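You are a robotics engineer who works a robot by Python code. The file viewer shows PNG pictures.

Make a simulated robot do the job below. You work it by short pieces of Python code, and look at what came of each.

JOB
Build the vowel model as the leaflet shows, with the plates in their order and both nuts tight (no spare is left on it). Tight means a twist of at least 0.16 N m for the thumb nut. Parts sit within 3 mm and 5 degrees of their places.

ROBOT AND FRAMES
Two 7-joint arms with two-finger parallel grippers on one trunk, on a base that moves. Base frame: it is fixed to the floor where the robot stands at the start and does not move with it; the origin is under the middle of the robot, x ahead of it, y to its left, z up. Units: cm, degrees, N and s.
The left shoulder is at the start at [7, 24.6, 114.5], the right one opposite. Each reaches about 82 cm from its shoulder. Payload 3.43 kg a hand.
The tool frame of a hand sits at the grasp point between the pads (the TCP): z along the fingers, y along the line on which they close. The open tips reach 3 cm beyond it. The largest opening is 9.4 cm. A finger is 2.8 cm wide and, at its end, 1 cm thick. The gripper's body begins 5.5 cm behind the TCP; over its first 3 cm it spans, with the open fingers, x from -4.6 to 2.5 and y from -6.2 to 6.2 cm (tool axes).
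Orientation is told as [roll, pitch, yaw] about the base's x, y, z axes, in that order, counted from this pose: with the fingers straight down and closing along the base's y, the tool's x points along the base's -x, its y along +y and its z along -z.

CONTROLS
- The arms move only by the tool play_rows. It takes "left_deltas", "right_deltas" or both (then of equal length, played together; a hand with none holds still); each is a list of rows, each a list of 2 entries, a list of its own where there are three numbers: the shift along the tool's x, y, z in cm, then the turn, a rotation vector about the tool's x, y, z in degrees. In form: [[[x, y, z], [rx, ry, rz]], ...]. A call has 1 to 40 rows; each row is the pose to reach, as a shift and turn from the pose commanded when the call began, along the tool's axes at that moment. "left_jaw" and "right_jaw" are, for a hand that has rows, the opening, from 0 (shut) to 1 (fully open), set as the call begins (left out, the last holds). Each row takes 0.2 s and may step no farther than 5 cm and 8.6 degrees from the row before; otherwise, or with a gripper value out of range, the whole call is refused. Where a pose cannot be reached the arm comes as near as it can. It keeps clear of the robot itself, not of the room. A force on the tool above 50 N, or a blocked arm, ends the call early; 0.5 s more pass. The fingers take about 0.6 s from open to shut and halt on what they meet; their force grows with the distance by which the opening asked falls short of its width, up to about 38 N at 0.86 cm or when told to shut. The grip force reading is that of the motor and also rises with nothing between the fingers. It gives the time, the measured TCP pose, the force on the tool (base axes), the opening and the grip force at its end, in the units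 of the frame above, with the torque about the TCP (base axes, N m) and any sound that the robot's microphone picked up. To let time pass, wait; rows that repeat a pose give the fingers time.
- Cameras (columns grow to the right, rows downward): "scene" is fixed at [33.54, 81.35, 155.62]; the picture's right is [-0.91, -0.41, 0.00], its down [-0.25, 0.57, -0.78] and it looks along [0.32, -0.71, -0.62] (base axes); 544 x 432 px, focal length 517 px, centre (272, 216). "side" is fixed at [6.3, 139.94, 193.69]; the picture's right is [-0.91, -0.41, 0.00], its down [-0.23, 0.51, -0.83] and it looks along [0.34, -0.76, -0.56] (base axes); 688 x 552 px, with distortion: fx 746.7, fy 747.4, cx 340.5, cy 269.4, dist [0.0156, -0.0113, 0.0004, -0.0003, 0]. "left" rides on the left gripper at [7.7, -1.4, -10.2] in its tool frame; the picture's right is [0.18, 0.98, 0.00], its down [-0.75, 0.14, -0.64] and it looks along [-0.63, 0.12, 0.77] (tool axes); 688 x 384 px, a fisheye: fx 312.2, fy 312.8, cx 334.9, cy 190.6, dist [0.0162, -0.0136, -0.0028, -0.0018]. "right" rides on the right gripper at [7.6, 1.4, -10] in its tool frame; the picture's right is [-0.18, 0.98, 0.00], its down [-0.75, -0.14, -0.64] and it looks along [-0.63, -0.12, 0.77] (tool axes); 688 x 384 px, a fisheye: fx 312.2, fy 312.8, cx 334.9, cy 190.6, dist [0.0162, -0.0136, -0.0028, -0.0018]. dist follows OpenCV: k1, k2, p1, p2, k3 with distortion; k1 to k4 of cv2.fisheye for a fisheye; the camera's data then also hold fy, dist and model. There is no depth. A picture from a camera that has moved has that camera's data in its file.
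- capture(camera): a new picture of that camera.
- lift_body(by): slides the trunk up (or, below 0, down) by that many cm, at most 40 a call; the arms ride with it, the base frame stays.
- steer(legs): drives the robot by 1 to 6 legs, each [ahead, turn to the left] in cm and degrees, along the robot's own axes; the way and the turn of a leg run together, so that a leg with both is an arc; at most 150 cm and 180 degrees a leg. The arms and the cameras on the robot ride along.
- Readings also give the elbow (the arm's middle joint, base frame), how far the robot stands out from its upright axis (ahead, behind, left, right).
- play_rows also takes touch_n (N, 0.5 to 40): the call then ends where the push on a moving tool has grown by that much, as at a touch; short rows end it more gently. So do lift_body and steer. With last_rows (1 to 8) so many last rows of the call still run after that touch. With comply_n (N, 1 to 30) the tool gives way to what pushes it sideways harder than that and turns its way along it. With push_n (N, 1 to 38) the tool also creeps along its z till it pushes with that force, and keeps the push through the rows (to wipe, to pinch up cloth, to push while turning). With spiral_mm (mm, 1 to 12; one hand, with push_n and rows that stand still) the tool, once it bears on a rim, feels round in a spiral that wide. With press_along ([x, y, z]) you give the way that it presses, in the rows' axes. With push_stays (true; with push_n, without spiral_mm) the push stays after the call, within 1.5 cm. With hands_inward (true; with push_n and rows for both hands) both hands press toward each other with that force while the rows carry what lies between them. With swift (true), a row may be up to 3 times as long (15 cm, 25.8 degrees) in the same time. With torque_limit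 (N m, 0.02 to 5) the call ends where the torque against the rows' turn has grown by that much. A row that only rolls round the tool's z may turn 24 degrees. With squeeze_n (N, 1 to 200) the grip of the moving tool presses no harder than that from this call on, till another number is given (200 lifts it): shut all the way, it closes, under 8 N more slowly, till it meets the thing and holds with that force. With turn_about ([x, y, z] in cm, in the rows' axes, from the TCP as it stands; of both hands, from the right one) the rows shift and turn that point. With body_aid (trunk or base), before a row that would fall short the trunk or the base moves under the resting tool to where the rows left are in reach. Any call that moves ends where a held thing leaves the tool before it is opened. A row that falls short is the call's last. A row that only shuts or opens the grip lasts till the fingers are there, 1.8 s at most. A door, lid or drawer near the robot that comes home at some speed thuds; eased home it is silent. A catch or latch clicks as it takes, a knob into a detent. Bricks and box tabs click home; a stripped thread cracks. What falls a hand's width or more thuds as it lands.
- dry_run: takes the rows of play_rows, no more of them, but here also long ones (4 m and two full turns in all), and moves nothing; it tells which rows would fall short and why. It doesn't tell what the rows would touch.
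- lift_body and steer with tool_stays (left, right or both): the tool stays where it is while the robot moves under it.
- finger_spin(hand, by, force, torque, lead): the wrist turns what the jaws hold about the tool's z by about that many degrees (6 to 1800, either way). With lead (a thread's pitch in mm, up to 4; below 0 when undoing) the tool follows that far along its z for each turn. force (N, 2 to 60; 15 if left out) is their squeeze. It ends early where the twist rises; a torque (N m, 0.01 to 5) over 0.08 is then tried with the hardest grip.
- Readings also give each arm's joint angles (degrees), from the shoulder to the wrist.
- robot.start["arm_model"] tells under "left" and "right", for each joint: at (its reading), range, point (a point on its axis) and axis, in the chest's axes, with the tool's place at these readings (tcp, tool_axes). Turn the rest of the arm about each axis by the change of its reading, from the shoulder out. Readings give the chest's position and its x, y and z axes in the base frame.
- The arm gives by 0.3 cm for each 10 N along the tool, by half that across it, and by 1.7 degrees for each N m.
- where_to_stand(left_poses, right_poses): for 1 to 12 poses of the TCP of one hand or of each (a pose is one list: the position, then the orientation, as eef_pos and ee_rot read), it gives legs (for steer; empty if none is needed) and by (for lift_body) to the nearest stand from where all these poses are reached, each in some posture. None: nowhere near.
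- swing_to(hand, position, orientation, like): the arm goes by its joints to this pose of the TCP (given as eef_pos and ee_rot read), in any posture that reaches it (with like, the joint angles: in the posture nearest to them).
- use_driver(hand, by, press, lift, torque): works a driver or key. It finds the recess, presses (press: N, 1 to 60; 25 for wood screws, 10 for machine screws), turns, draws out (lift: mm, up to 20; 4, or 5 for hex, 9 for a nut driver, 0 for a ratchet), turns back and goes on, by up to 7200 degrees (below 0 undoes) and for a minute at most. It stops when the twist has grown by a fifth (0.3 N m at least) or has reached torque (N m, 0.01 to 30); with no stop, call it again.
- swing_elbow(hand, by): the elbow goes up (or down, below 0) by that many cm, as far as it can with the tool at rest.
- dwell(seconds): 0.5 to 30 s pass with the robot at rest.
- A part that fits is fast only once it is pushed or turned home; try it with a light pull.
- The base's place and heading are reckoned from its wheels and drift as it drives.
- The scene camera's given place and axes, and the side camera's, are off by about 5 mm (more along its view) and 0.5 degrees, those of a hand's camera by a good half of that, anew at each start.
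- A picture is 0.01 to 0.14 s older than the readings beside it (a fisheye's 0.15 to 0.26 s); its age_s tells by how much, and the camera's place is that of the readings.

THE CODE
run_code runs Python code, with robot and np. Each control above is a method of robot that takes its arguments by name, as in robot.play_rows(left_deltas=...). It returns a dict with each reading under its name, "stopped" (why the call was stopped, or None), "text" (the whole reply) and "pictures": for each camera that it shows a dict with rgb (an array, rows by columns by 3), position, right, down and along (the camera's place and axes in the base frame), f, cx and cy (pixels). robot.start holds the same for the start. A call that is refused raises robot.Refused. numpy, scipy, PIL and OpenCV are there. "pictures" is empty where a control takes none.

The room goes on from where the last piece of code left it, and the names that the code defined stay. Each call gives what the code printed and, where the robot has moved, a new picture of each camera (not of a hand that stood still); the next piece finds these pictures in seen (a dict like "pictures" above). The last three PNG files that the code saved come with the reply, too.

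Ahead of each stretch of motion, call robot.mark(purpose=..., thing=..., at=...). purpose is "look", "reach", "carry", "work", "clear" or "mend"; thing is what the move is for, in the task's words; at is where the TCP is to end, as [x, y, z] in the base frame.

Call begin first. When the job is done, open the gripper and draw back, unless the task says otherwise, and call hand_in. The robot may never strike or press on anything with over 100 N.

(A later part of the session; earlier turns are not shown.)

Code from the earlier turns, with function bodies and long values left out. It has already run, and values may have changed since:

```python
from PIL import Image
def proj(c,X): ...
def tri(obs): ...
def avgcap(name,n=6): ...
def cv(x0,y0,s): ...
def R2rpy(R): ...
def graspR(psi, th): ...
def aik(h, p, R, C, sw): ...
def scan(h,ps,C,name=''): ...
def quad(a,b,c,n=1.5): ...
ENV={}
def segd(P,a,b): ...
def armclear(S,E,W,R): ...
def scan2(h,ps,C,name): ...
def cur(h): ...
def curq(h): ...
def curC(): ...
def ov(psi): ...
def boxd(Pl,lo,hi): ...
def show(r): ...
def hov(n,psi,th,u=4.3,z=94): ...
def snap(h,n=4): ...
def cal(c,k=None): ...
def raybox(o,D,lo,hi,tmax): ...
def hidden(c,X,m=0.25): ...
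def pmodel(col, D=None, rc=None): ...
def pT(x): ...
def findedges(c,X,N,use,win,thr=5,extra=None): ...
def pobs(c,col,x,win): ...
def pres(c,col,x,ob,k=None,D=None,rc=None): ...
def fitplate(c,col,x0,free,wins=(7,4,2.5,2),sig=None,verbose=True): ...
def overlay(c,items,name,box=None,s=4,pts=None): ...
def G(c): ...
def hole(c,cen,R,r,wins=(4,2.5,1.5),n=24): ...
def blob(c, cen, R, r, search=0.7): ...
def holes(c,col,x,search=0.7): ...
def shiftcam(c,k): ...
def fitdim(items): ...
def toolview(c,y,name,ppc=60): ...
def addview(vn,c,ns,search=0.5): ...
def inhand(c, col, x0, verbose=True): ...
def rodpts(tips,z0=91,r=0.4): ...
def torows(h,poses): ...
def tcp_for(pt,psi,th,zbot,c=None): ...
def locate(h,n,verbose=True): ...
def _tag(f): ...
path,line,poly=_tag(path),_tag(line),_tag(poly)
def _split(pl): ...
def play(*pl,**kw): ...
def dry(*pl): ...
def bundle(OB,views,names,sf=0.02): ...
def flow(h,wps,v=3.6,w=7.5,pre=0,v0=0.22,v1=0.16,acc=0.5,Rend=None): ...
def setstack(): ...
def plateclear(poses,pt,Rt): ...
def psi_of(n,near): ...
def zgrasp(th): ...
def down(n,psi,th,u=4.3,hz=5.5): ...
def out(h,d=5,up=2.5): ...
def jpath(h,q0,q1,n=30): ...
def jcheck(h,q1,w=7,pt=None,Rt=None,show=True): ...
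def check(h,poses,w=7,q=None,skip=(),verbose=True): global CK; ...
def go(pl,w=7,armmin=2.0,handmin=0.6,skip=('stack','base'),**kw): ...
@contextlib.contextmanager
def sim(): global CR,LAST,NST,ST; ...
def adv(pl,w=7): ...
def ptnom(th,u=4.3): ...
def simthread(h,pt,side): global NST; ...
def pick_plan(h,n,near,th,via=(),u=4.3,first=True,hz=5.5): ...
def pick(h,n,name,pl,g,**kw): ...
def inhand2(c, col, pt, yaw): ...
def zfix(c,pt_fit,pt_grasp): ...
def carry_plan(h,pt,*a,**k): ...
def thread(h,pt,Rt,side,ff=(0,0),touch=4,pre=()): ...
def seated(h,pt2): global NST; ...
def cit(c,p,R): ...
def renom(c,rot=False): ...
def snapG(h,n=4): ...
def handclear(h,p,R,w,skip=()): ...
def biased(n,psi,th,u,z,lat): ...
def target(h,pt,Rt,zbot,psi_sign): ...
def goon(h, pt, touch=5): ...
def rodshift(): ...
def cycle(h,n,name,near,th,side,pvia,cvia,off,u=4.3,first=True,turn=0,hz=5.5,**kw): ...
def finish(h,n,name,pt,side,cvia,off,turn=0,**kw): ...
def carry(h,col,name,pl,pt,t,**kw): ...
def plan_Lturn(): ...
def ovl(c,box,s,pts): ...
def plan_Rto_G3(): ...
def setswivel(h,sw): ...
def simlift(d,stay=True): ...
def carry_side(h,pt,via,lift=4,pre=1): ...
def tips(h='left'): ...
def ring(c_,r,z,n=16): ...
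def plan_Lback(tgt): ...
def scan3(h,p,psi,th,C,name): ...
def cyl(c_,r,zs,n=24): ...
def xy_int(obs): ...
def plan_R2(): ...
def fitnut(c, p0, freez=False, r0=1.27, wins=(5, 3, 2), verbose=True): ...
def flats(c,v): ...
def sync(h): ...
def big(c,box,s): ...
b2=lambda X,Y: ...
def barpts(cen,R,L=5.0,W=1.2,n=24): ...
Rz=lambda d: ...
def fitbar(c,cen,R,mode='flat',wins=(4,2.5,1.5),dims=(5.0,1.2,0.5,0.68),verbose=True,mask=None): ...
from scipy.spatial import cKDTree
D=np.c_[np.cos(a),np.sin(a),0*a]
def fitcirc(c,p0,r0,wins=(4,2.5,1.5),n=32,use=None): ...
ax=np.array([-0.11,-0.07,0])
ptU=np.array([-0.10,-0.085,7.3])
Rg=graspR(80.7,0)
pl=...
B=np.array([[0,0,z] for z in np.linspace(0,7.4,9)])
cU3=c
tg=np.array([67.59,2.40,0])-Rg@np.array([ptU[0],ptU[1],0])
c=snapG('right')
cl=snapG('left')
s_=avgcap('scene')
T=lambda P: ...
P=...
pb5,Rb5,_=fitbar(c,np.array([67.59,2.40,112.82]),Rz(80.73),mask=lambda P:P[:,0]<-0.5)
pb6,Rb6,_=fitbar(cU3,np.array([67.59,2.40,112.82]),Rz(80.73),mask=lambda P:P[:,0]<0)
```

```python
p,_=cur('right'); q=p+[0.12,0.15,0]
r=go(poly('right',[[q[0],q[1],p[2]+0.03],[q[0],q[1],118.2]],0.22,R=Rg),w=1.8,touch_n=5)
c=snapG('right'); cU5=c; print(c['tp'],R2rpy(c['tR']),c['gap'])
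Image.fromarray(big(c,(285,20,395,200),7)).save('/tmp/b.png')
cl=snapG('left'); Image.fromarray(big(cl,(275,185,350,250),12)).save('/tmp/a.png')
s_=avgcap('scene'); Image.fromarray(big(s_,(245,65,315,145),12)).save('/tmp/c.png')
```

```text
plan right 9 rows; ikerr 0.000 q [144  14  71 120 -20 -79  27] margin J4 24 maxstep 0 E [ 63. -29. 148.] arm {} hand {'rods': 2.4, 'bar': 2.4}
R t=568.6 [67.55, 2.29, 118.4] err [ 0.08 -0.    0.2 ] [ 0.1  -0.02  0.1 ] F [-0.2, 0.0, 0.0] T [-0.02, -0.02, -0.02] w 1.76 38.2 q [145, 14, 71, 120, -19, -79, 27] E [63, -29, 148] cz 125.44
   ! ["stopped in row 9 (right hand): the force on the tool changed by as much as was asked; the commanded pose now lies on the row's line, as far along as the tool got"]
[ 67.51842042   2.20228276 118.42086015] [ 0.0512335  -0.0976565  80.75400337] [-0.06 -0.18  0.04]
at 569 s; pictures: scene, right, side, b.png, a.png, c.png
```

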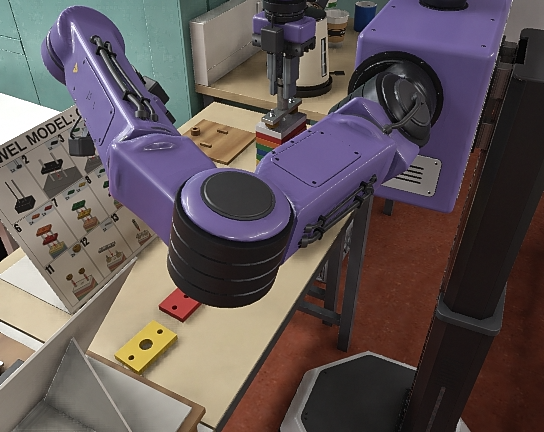

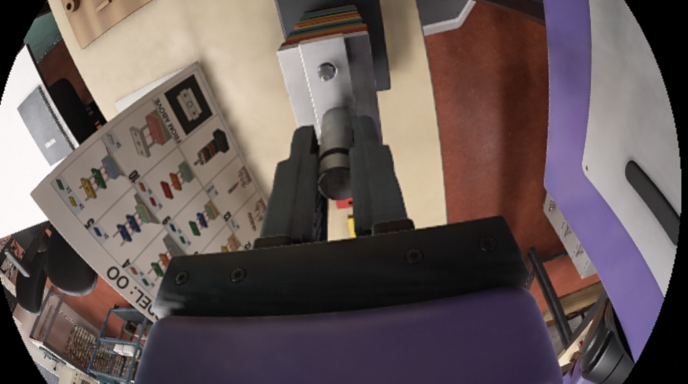

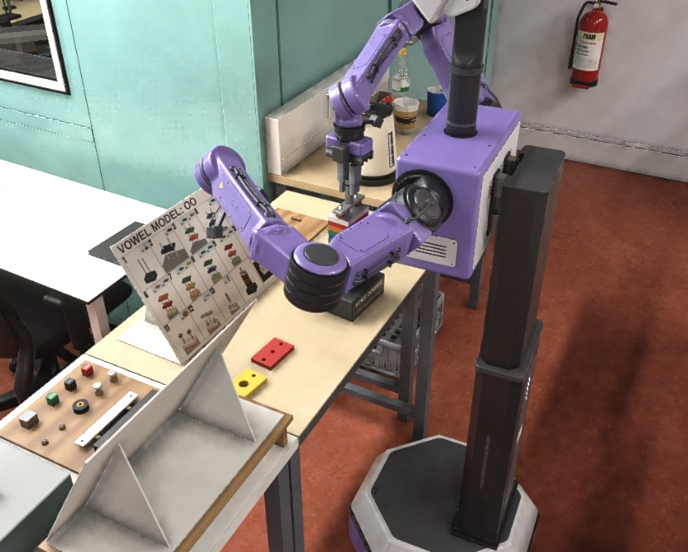

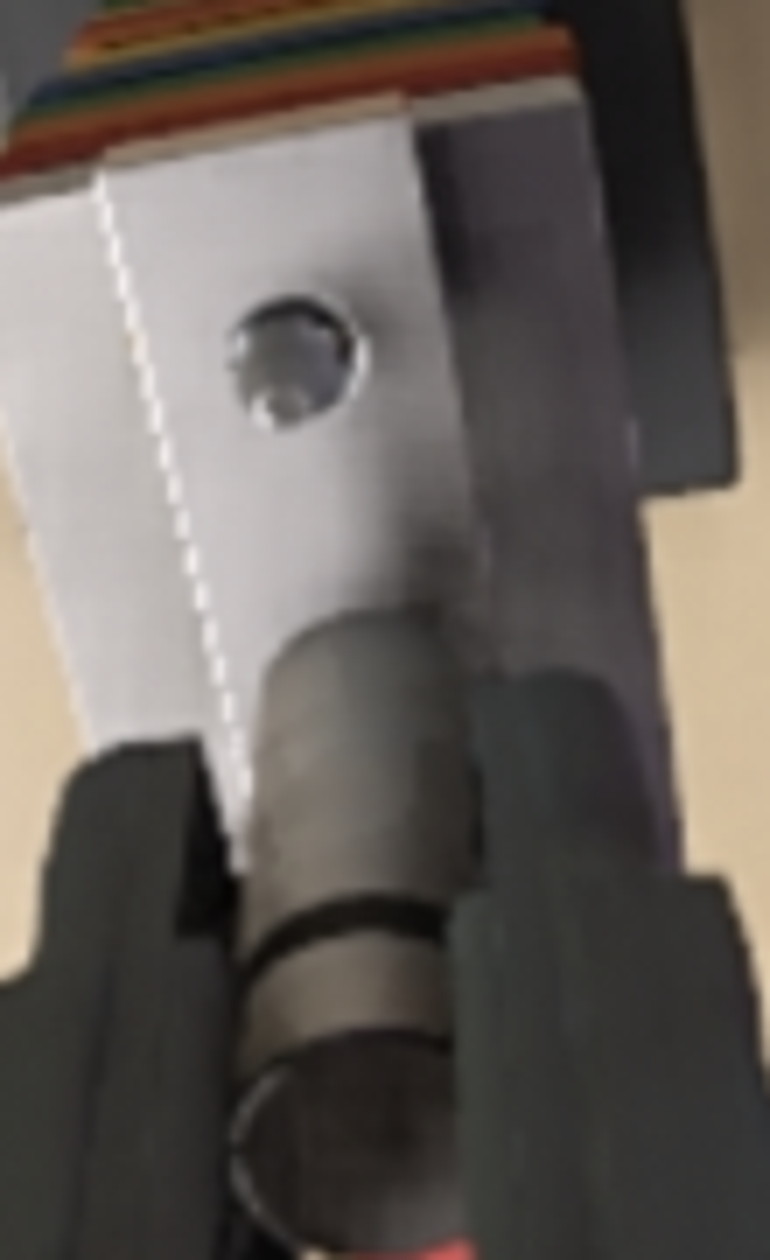

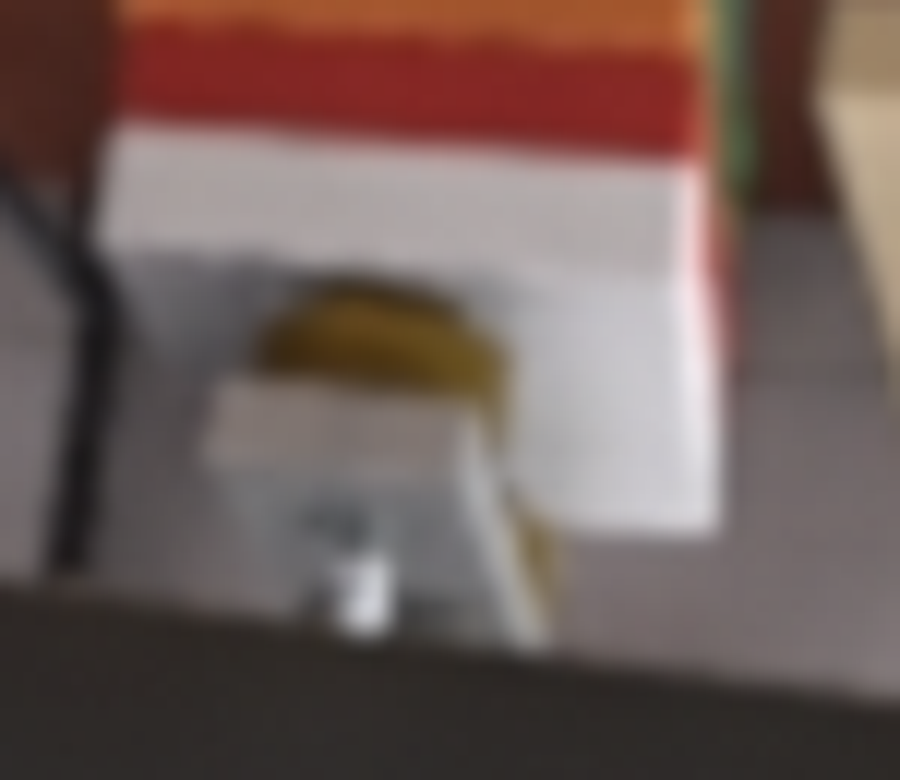

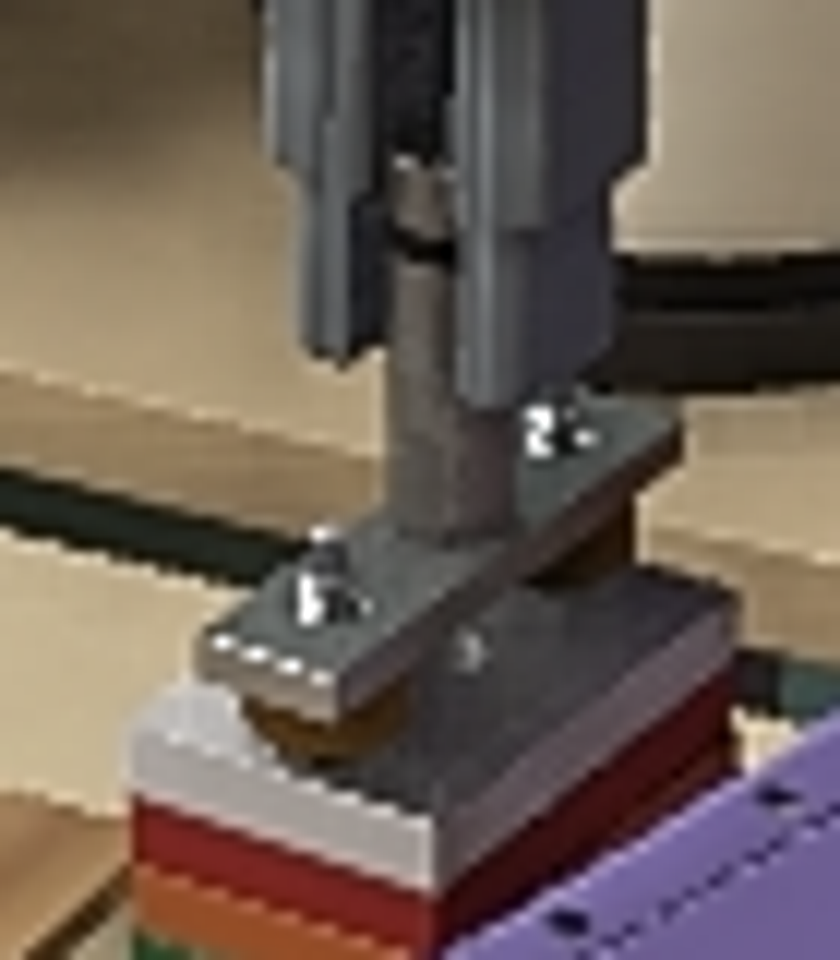

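```python
p,_=cur('right')
ENV['tube']=np.array([[67.6+0.9*d[0],2.38+0.9*d[1],z] for d in D[::2] for z in np.linspace(112.8,118.8,13)])
robot.mark(purpose='clear',thing='tube',at=[83,-9,123])
pl=flow('right',[[p[0],p[1],122.6,80.7,0],[p[0]+2.0,p[1]-1.3,124.2,80.7,0],[83,-9,123,80.7,0]],pre=1)
r=go(pl,w=4.7,right_jaw=0.5)
c=snapG('right'); cE=c; print(c['tp'],R2rpy(c['tR']))
u=proj(cal(c),np.array([[67.6,2.4,z] for z in (86,112.8,118.8)])); print(u)
x0,y0=(u.min(0)-[45,55]).astype(int); x1,y1=(u.max(0)+[40,55]).astype(int)
Image.fromarray(big(c,(x0,y0,x1,y1),6)).save('/tmp/b.png')
s_=avgcap('scene'); Image.fromarray(big(s_,(240,65,320,175),10)).save('/tmp/c.png')
cl=snapG('left'); Image.fromarray(big(cl,(255,50,385,250),6)).save('/tmp/a.png')
```

```text
plan right 12 rows; ikerr 0.000 q [ 138   30   62  103  -19 -100   10] margin J1 22 maxstep 4 E [ 64. -37. 144.] arm {'tube': 6.8} hand {'rods': 3.3, 'bar': 2.9, 'tube': 1.4}
R t=571.8 [83.02, -8.92, 123.0] err [0.02 0.08 0.  ] [0.11 0.08 0.1 ] F [1.3, 0.6, 0.2] T [0.02, 0.01, 0.04] w 4.67 0.1 q [139, 29, 61, 102, -19, -99, 9] E [64, -37, 145] cz 125.46
[ 82.96657917  -8.92596345 123.01536733] [ 0.11207177 -0.10131047 80.77993558]
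[[449.53203839  65.75074491]
 [533.92014073 158.57682346]
 [565.68062281 201.47380991]]
at 572 s; pictures: scene, right, side, b.png, c.png, a.png
```

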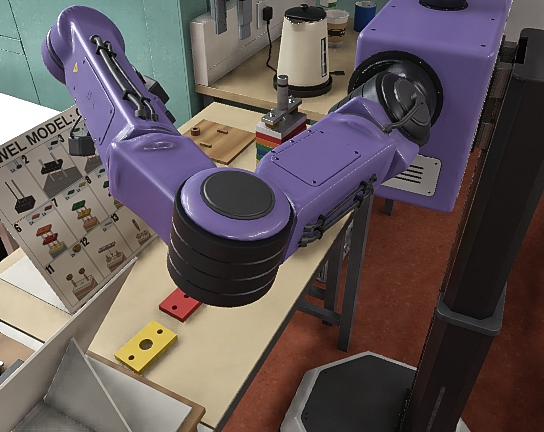

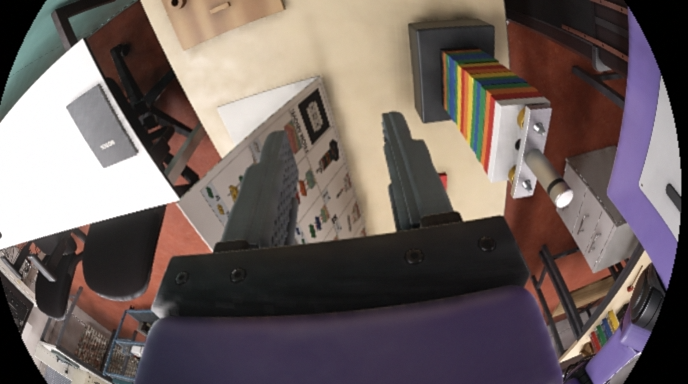

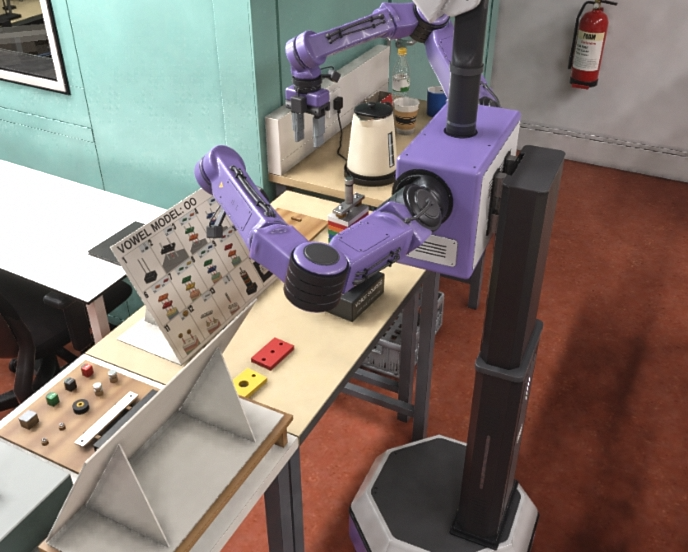

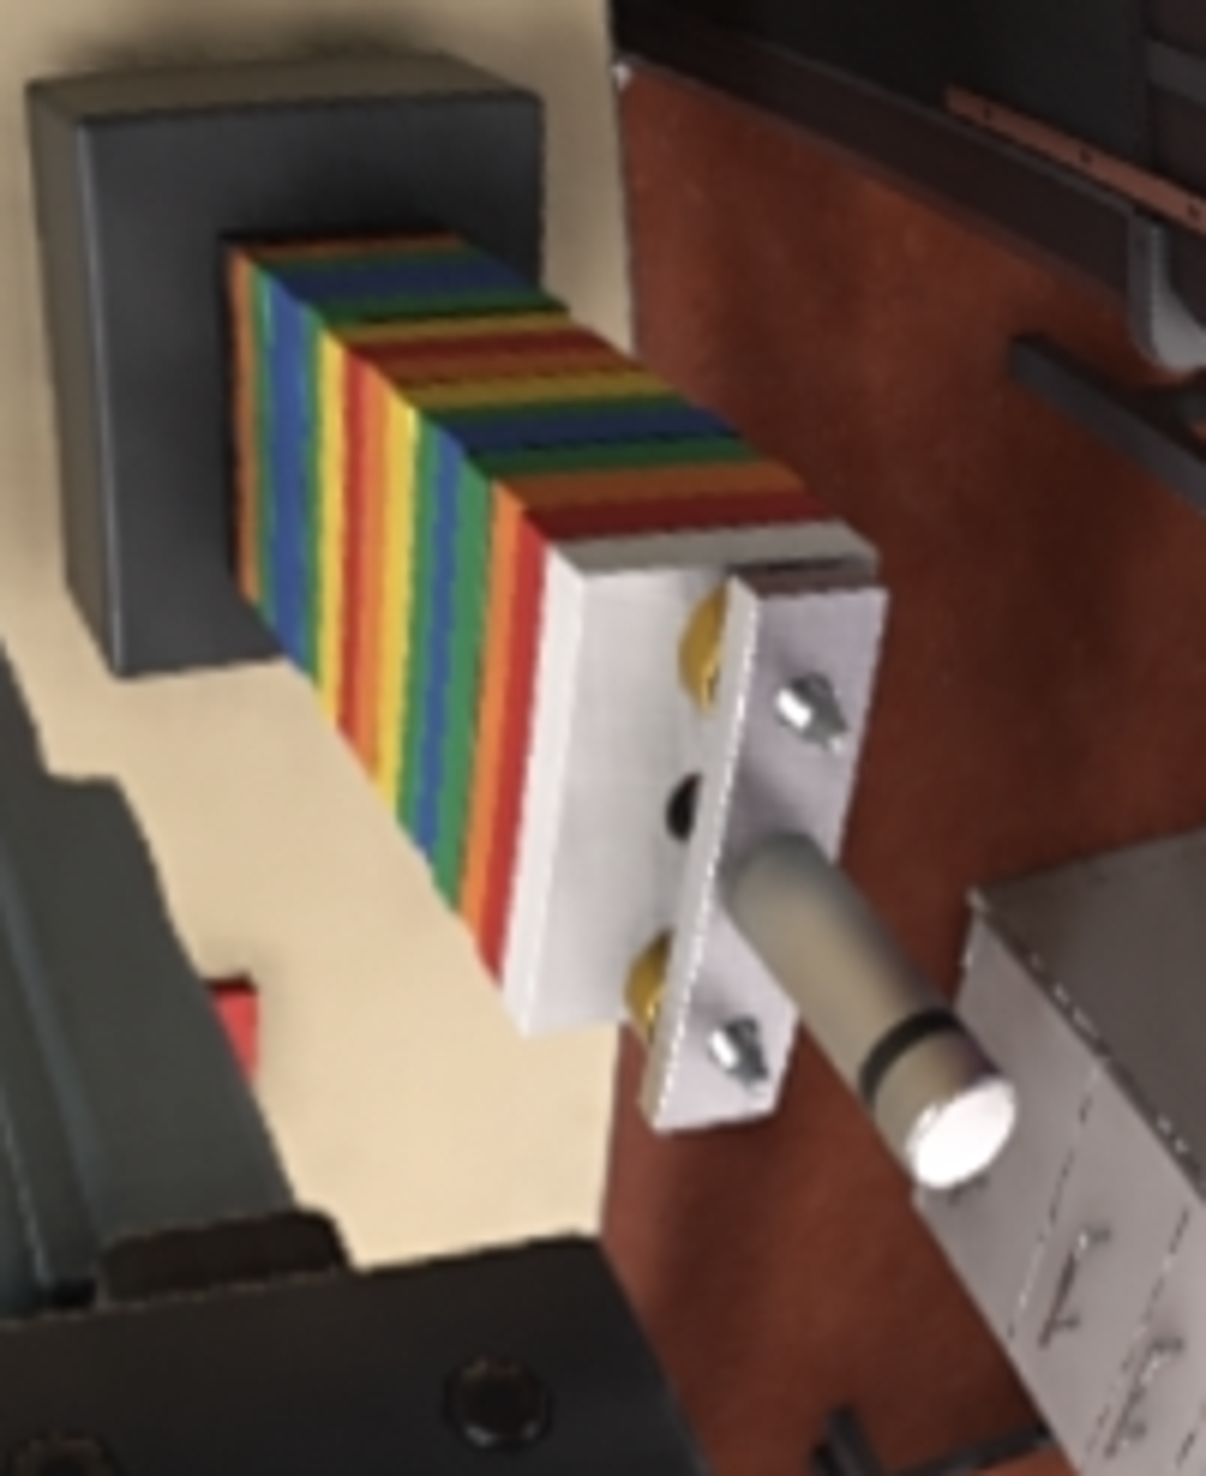

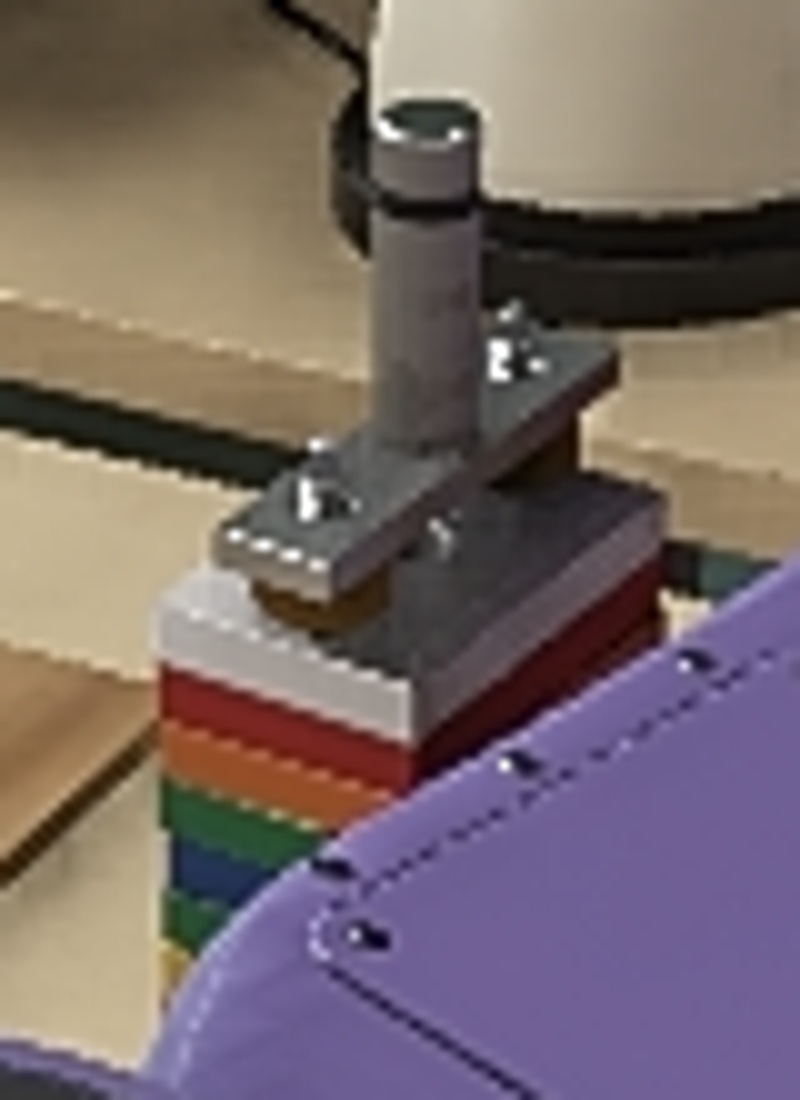

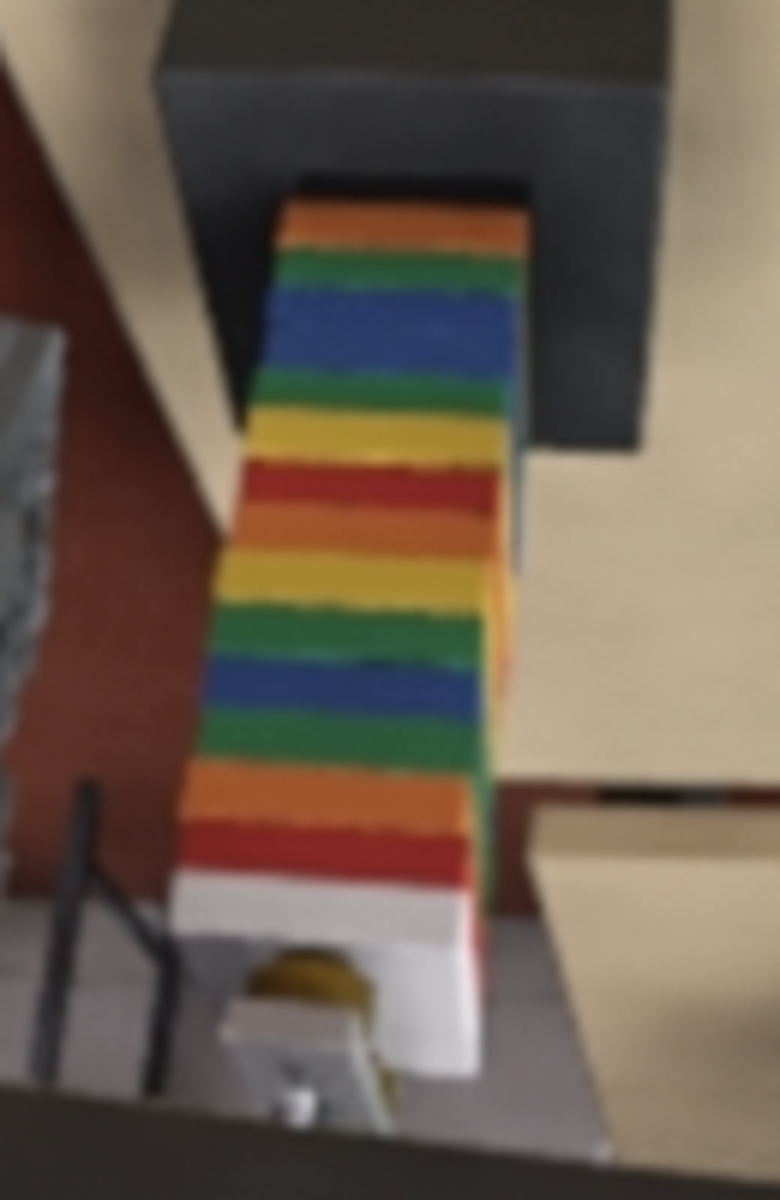

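```python
f=cv(x0,y0,6); g=cv(240,65,10); CS=cal(s_); CE=cal(c)
pts={'tube top':((961,1132),(427,122)),'tip R':((838,742),(513,312)),'tip L':((758,1080),(320,448))}
X={}
for k,(a_,b_) in pts.items():
    X[k],res=tri([(CE,f(*a_)),(CS,g(*b_))]); print(k,X[k].round(2),res)
m=(X['tip R']+X['tip L'])/2; d=X['tube top']-m; print('tube top from mid of rod tips',d.round(2),'lean ~%.1f deg'%np.degrees(np.hypot(d[0],d[1])/6))
P=np.vstack([barpts(np.array([67.6,2.38,112.72]),Rz(80.73))[:52],[67.6,2.38,112.72]+D[::2]*0.9,[67.6,2.38,118.7]+D[::2]*0.9])
overlay(c,[],'/tmp/a.png',(495,90,590,220),9,pts=P);
```

```text
tube top [ 67.32   2.27 118.45] [array([ 2.9, -1.6]), array([-1.6,  0.3])]
tip R [ 66.89  -0.89 113.57] [array([ 2.8, -1.6]), array([-1.6,  0.3])]
tip L [ 67.97   5.38 113.53] [array([ 2.3, -1.5]), array([-1.6,  0.1])]
tube top from mid of rod tips [-0.11  0.02  4.9 ] lean ~1.1 deg
at 572 s; pictures: a.png
```

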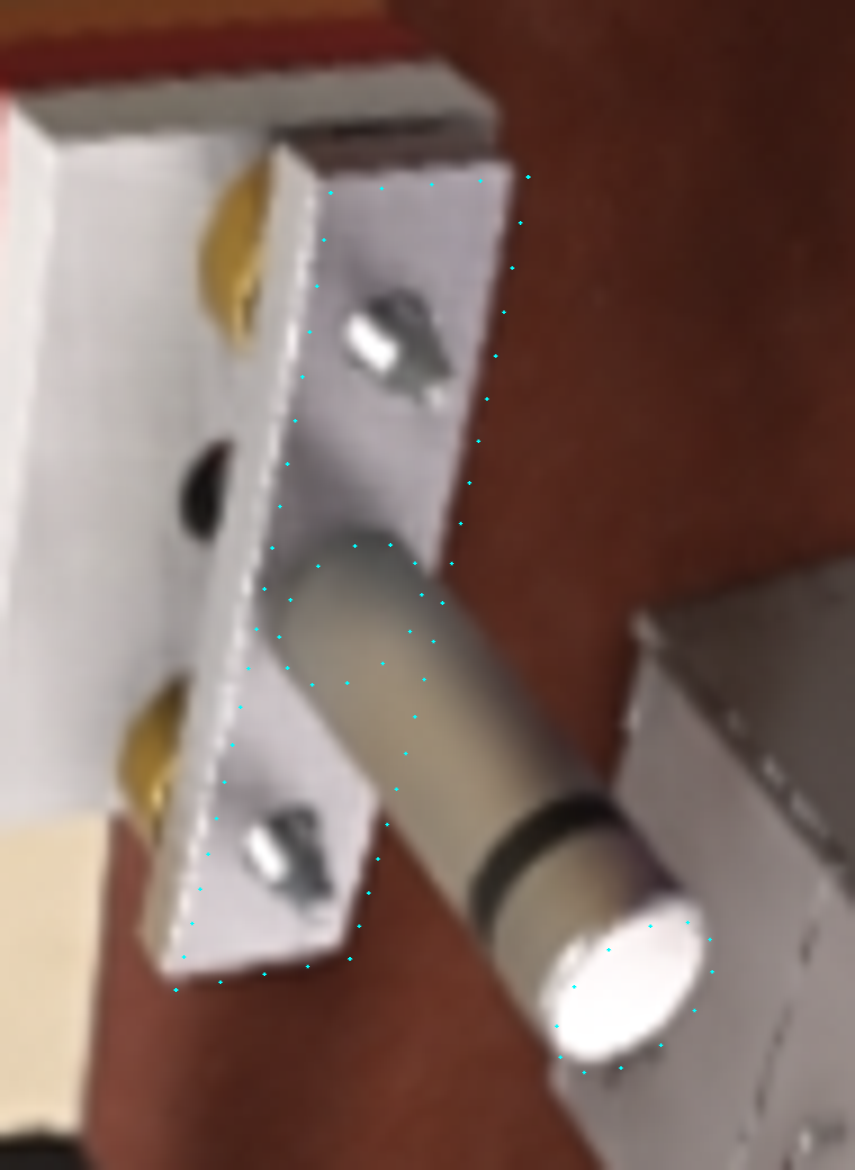

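Request:
hand_in()

```text
Handed in.
```

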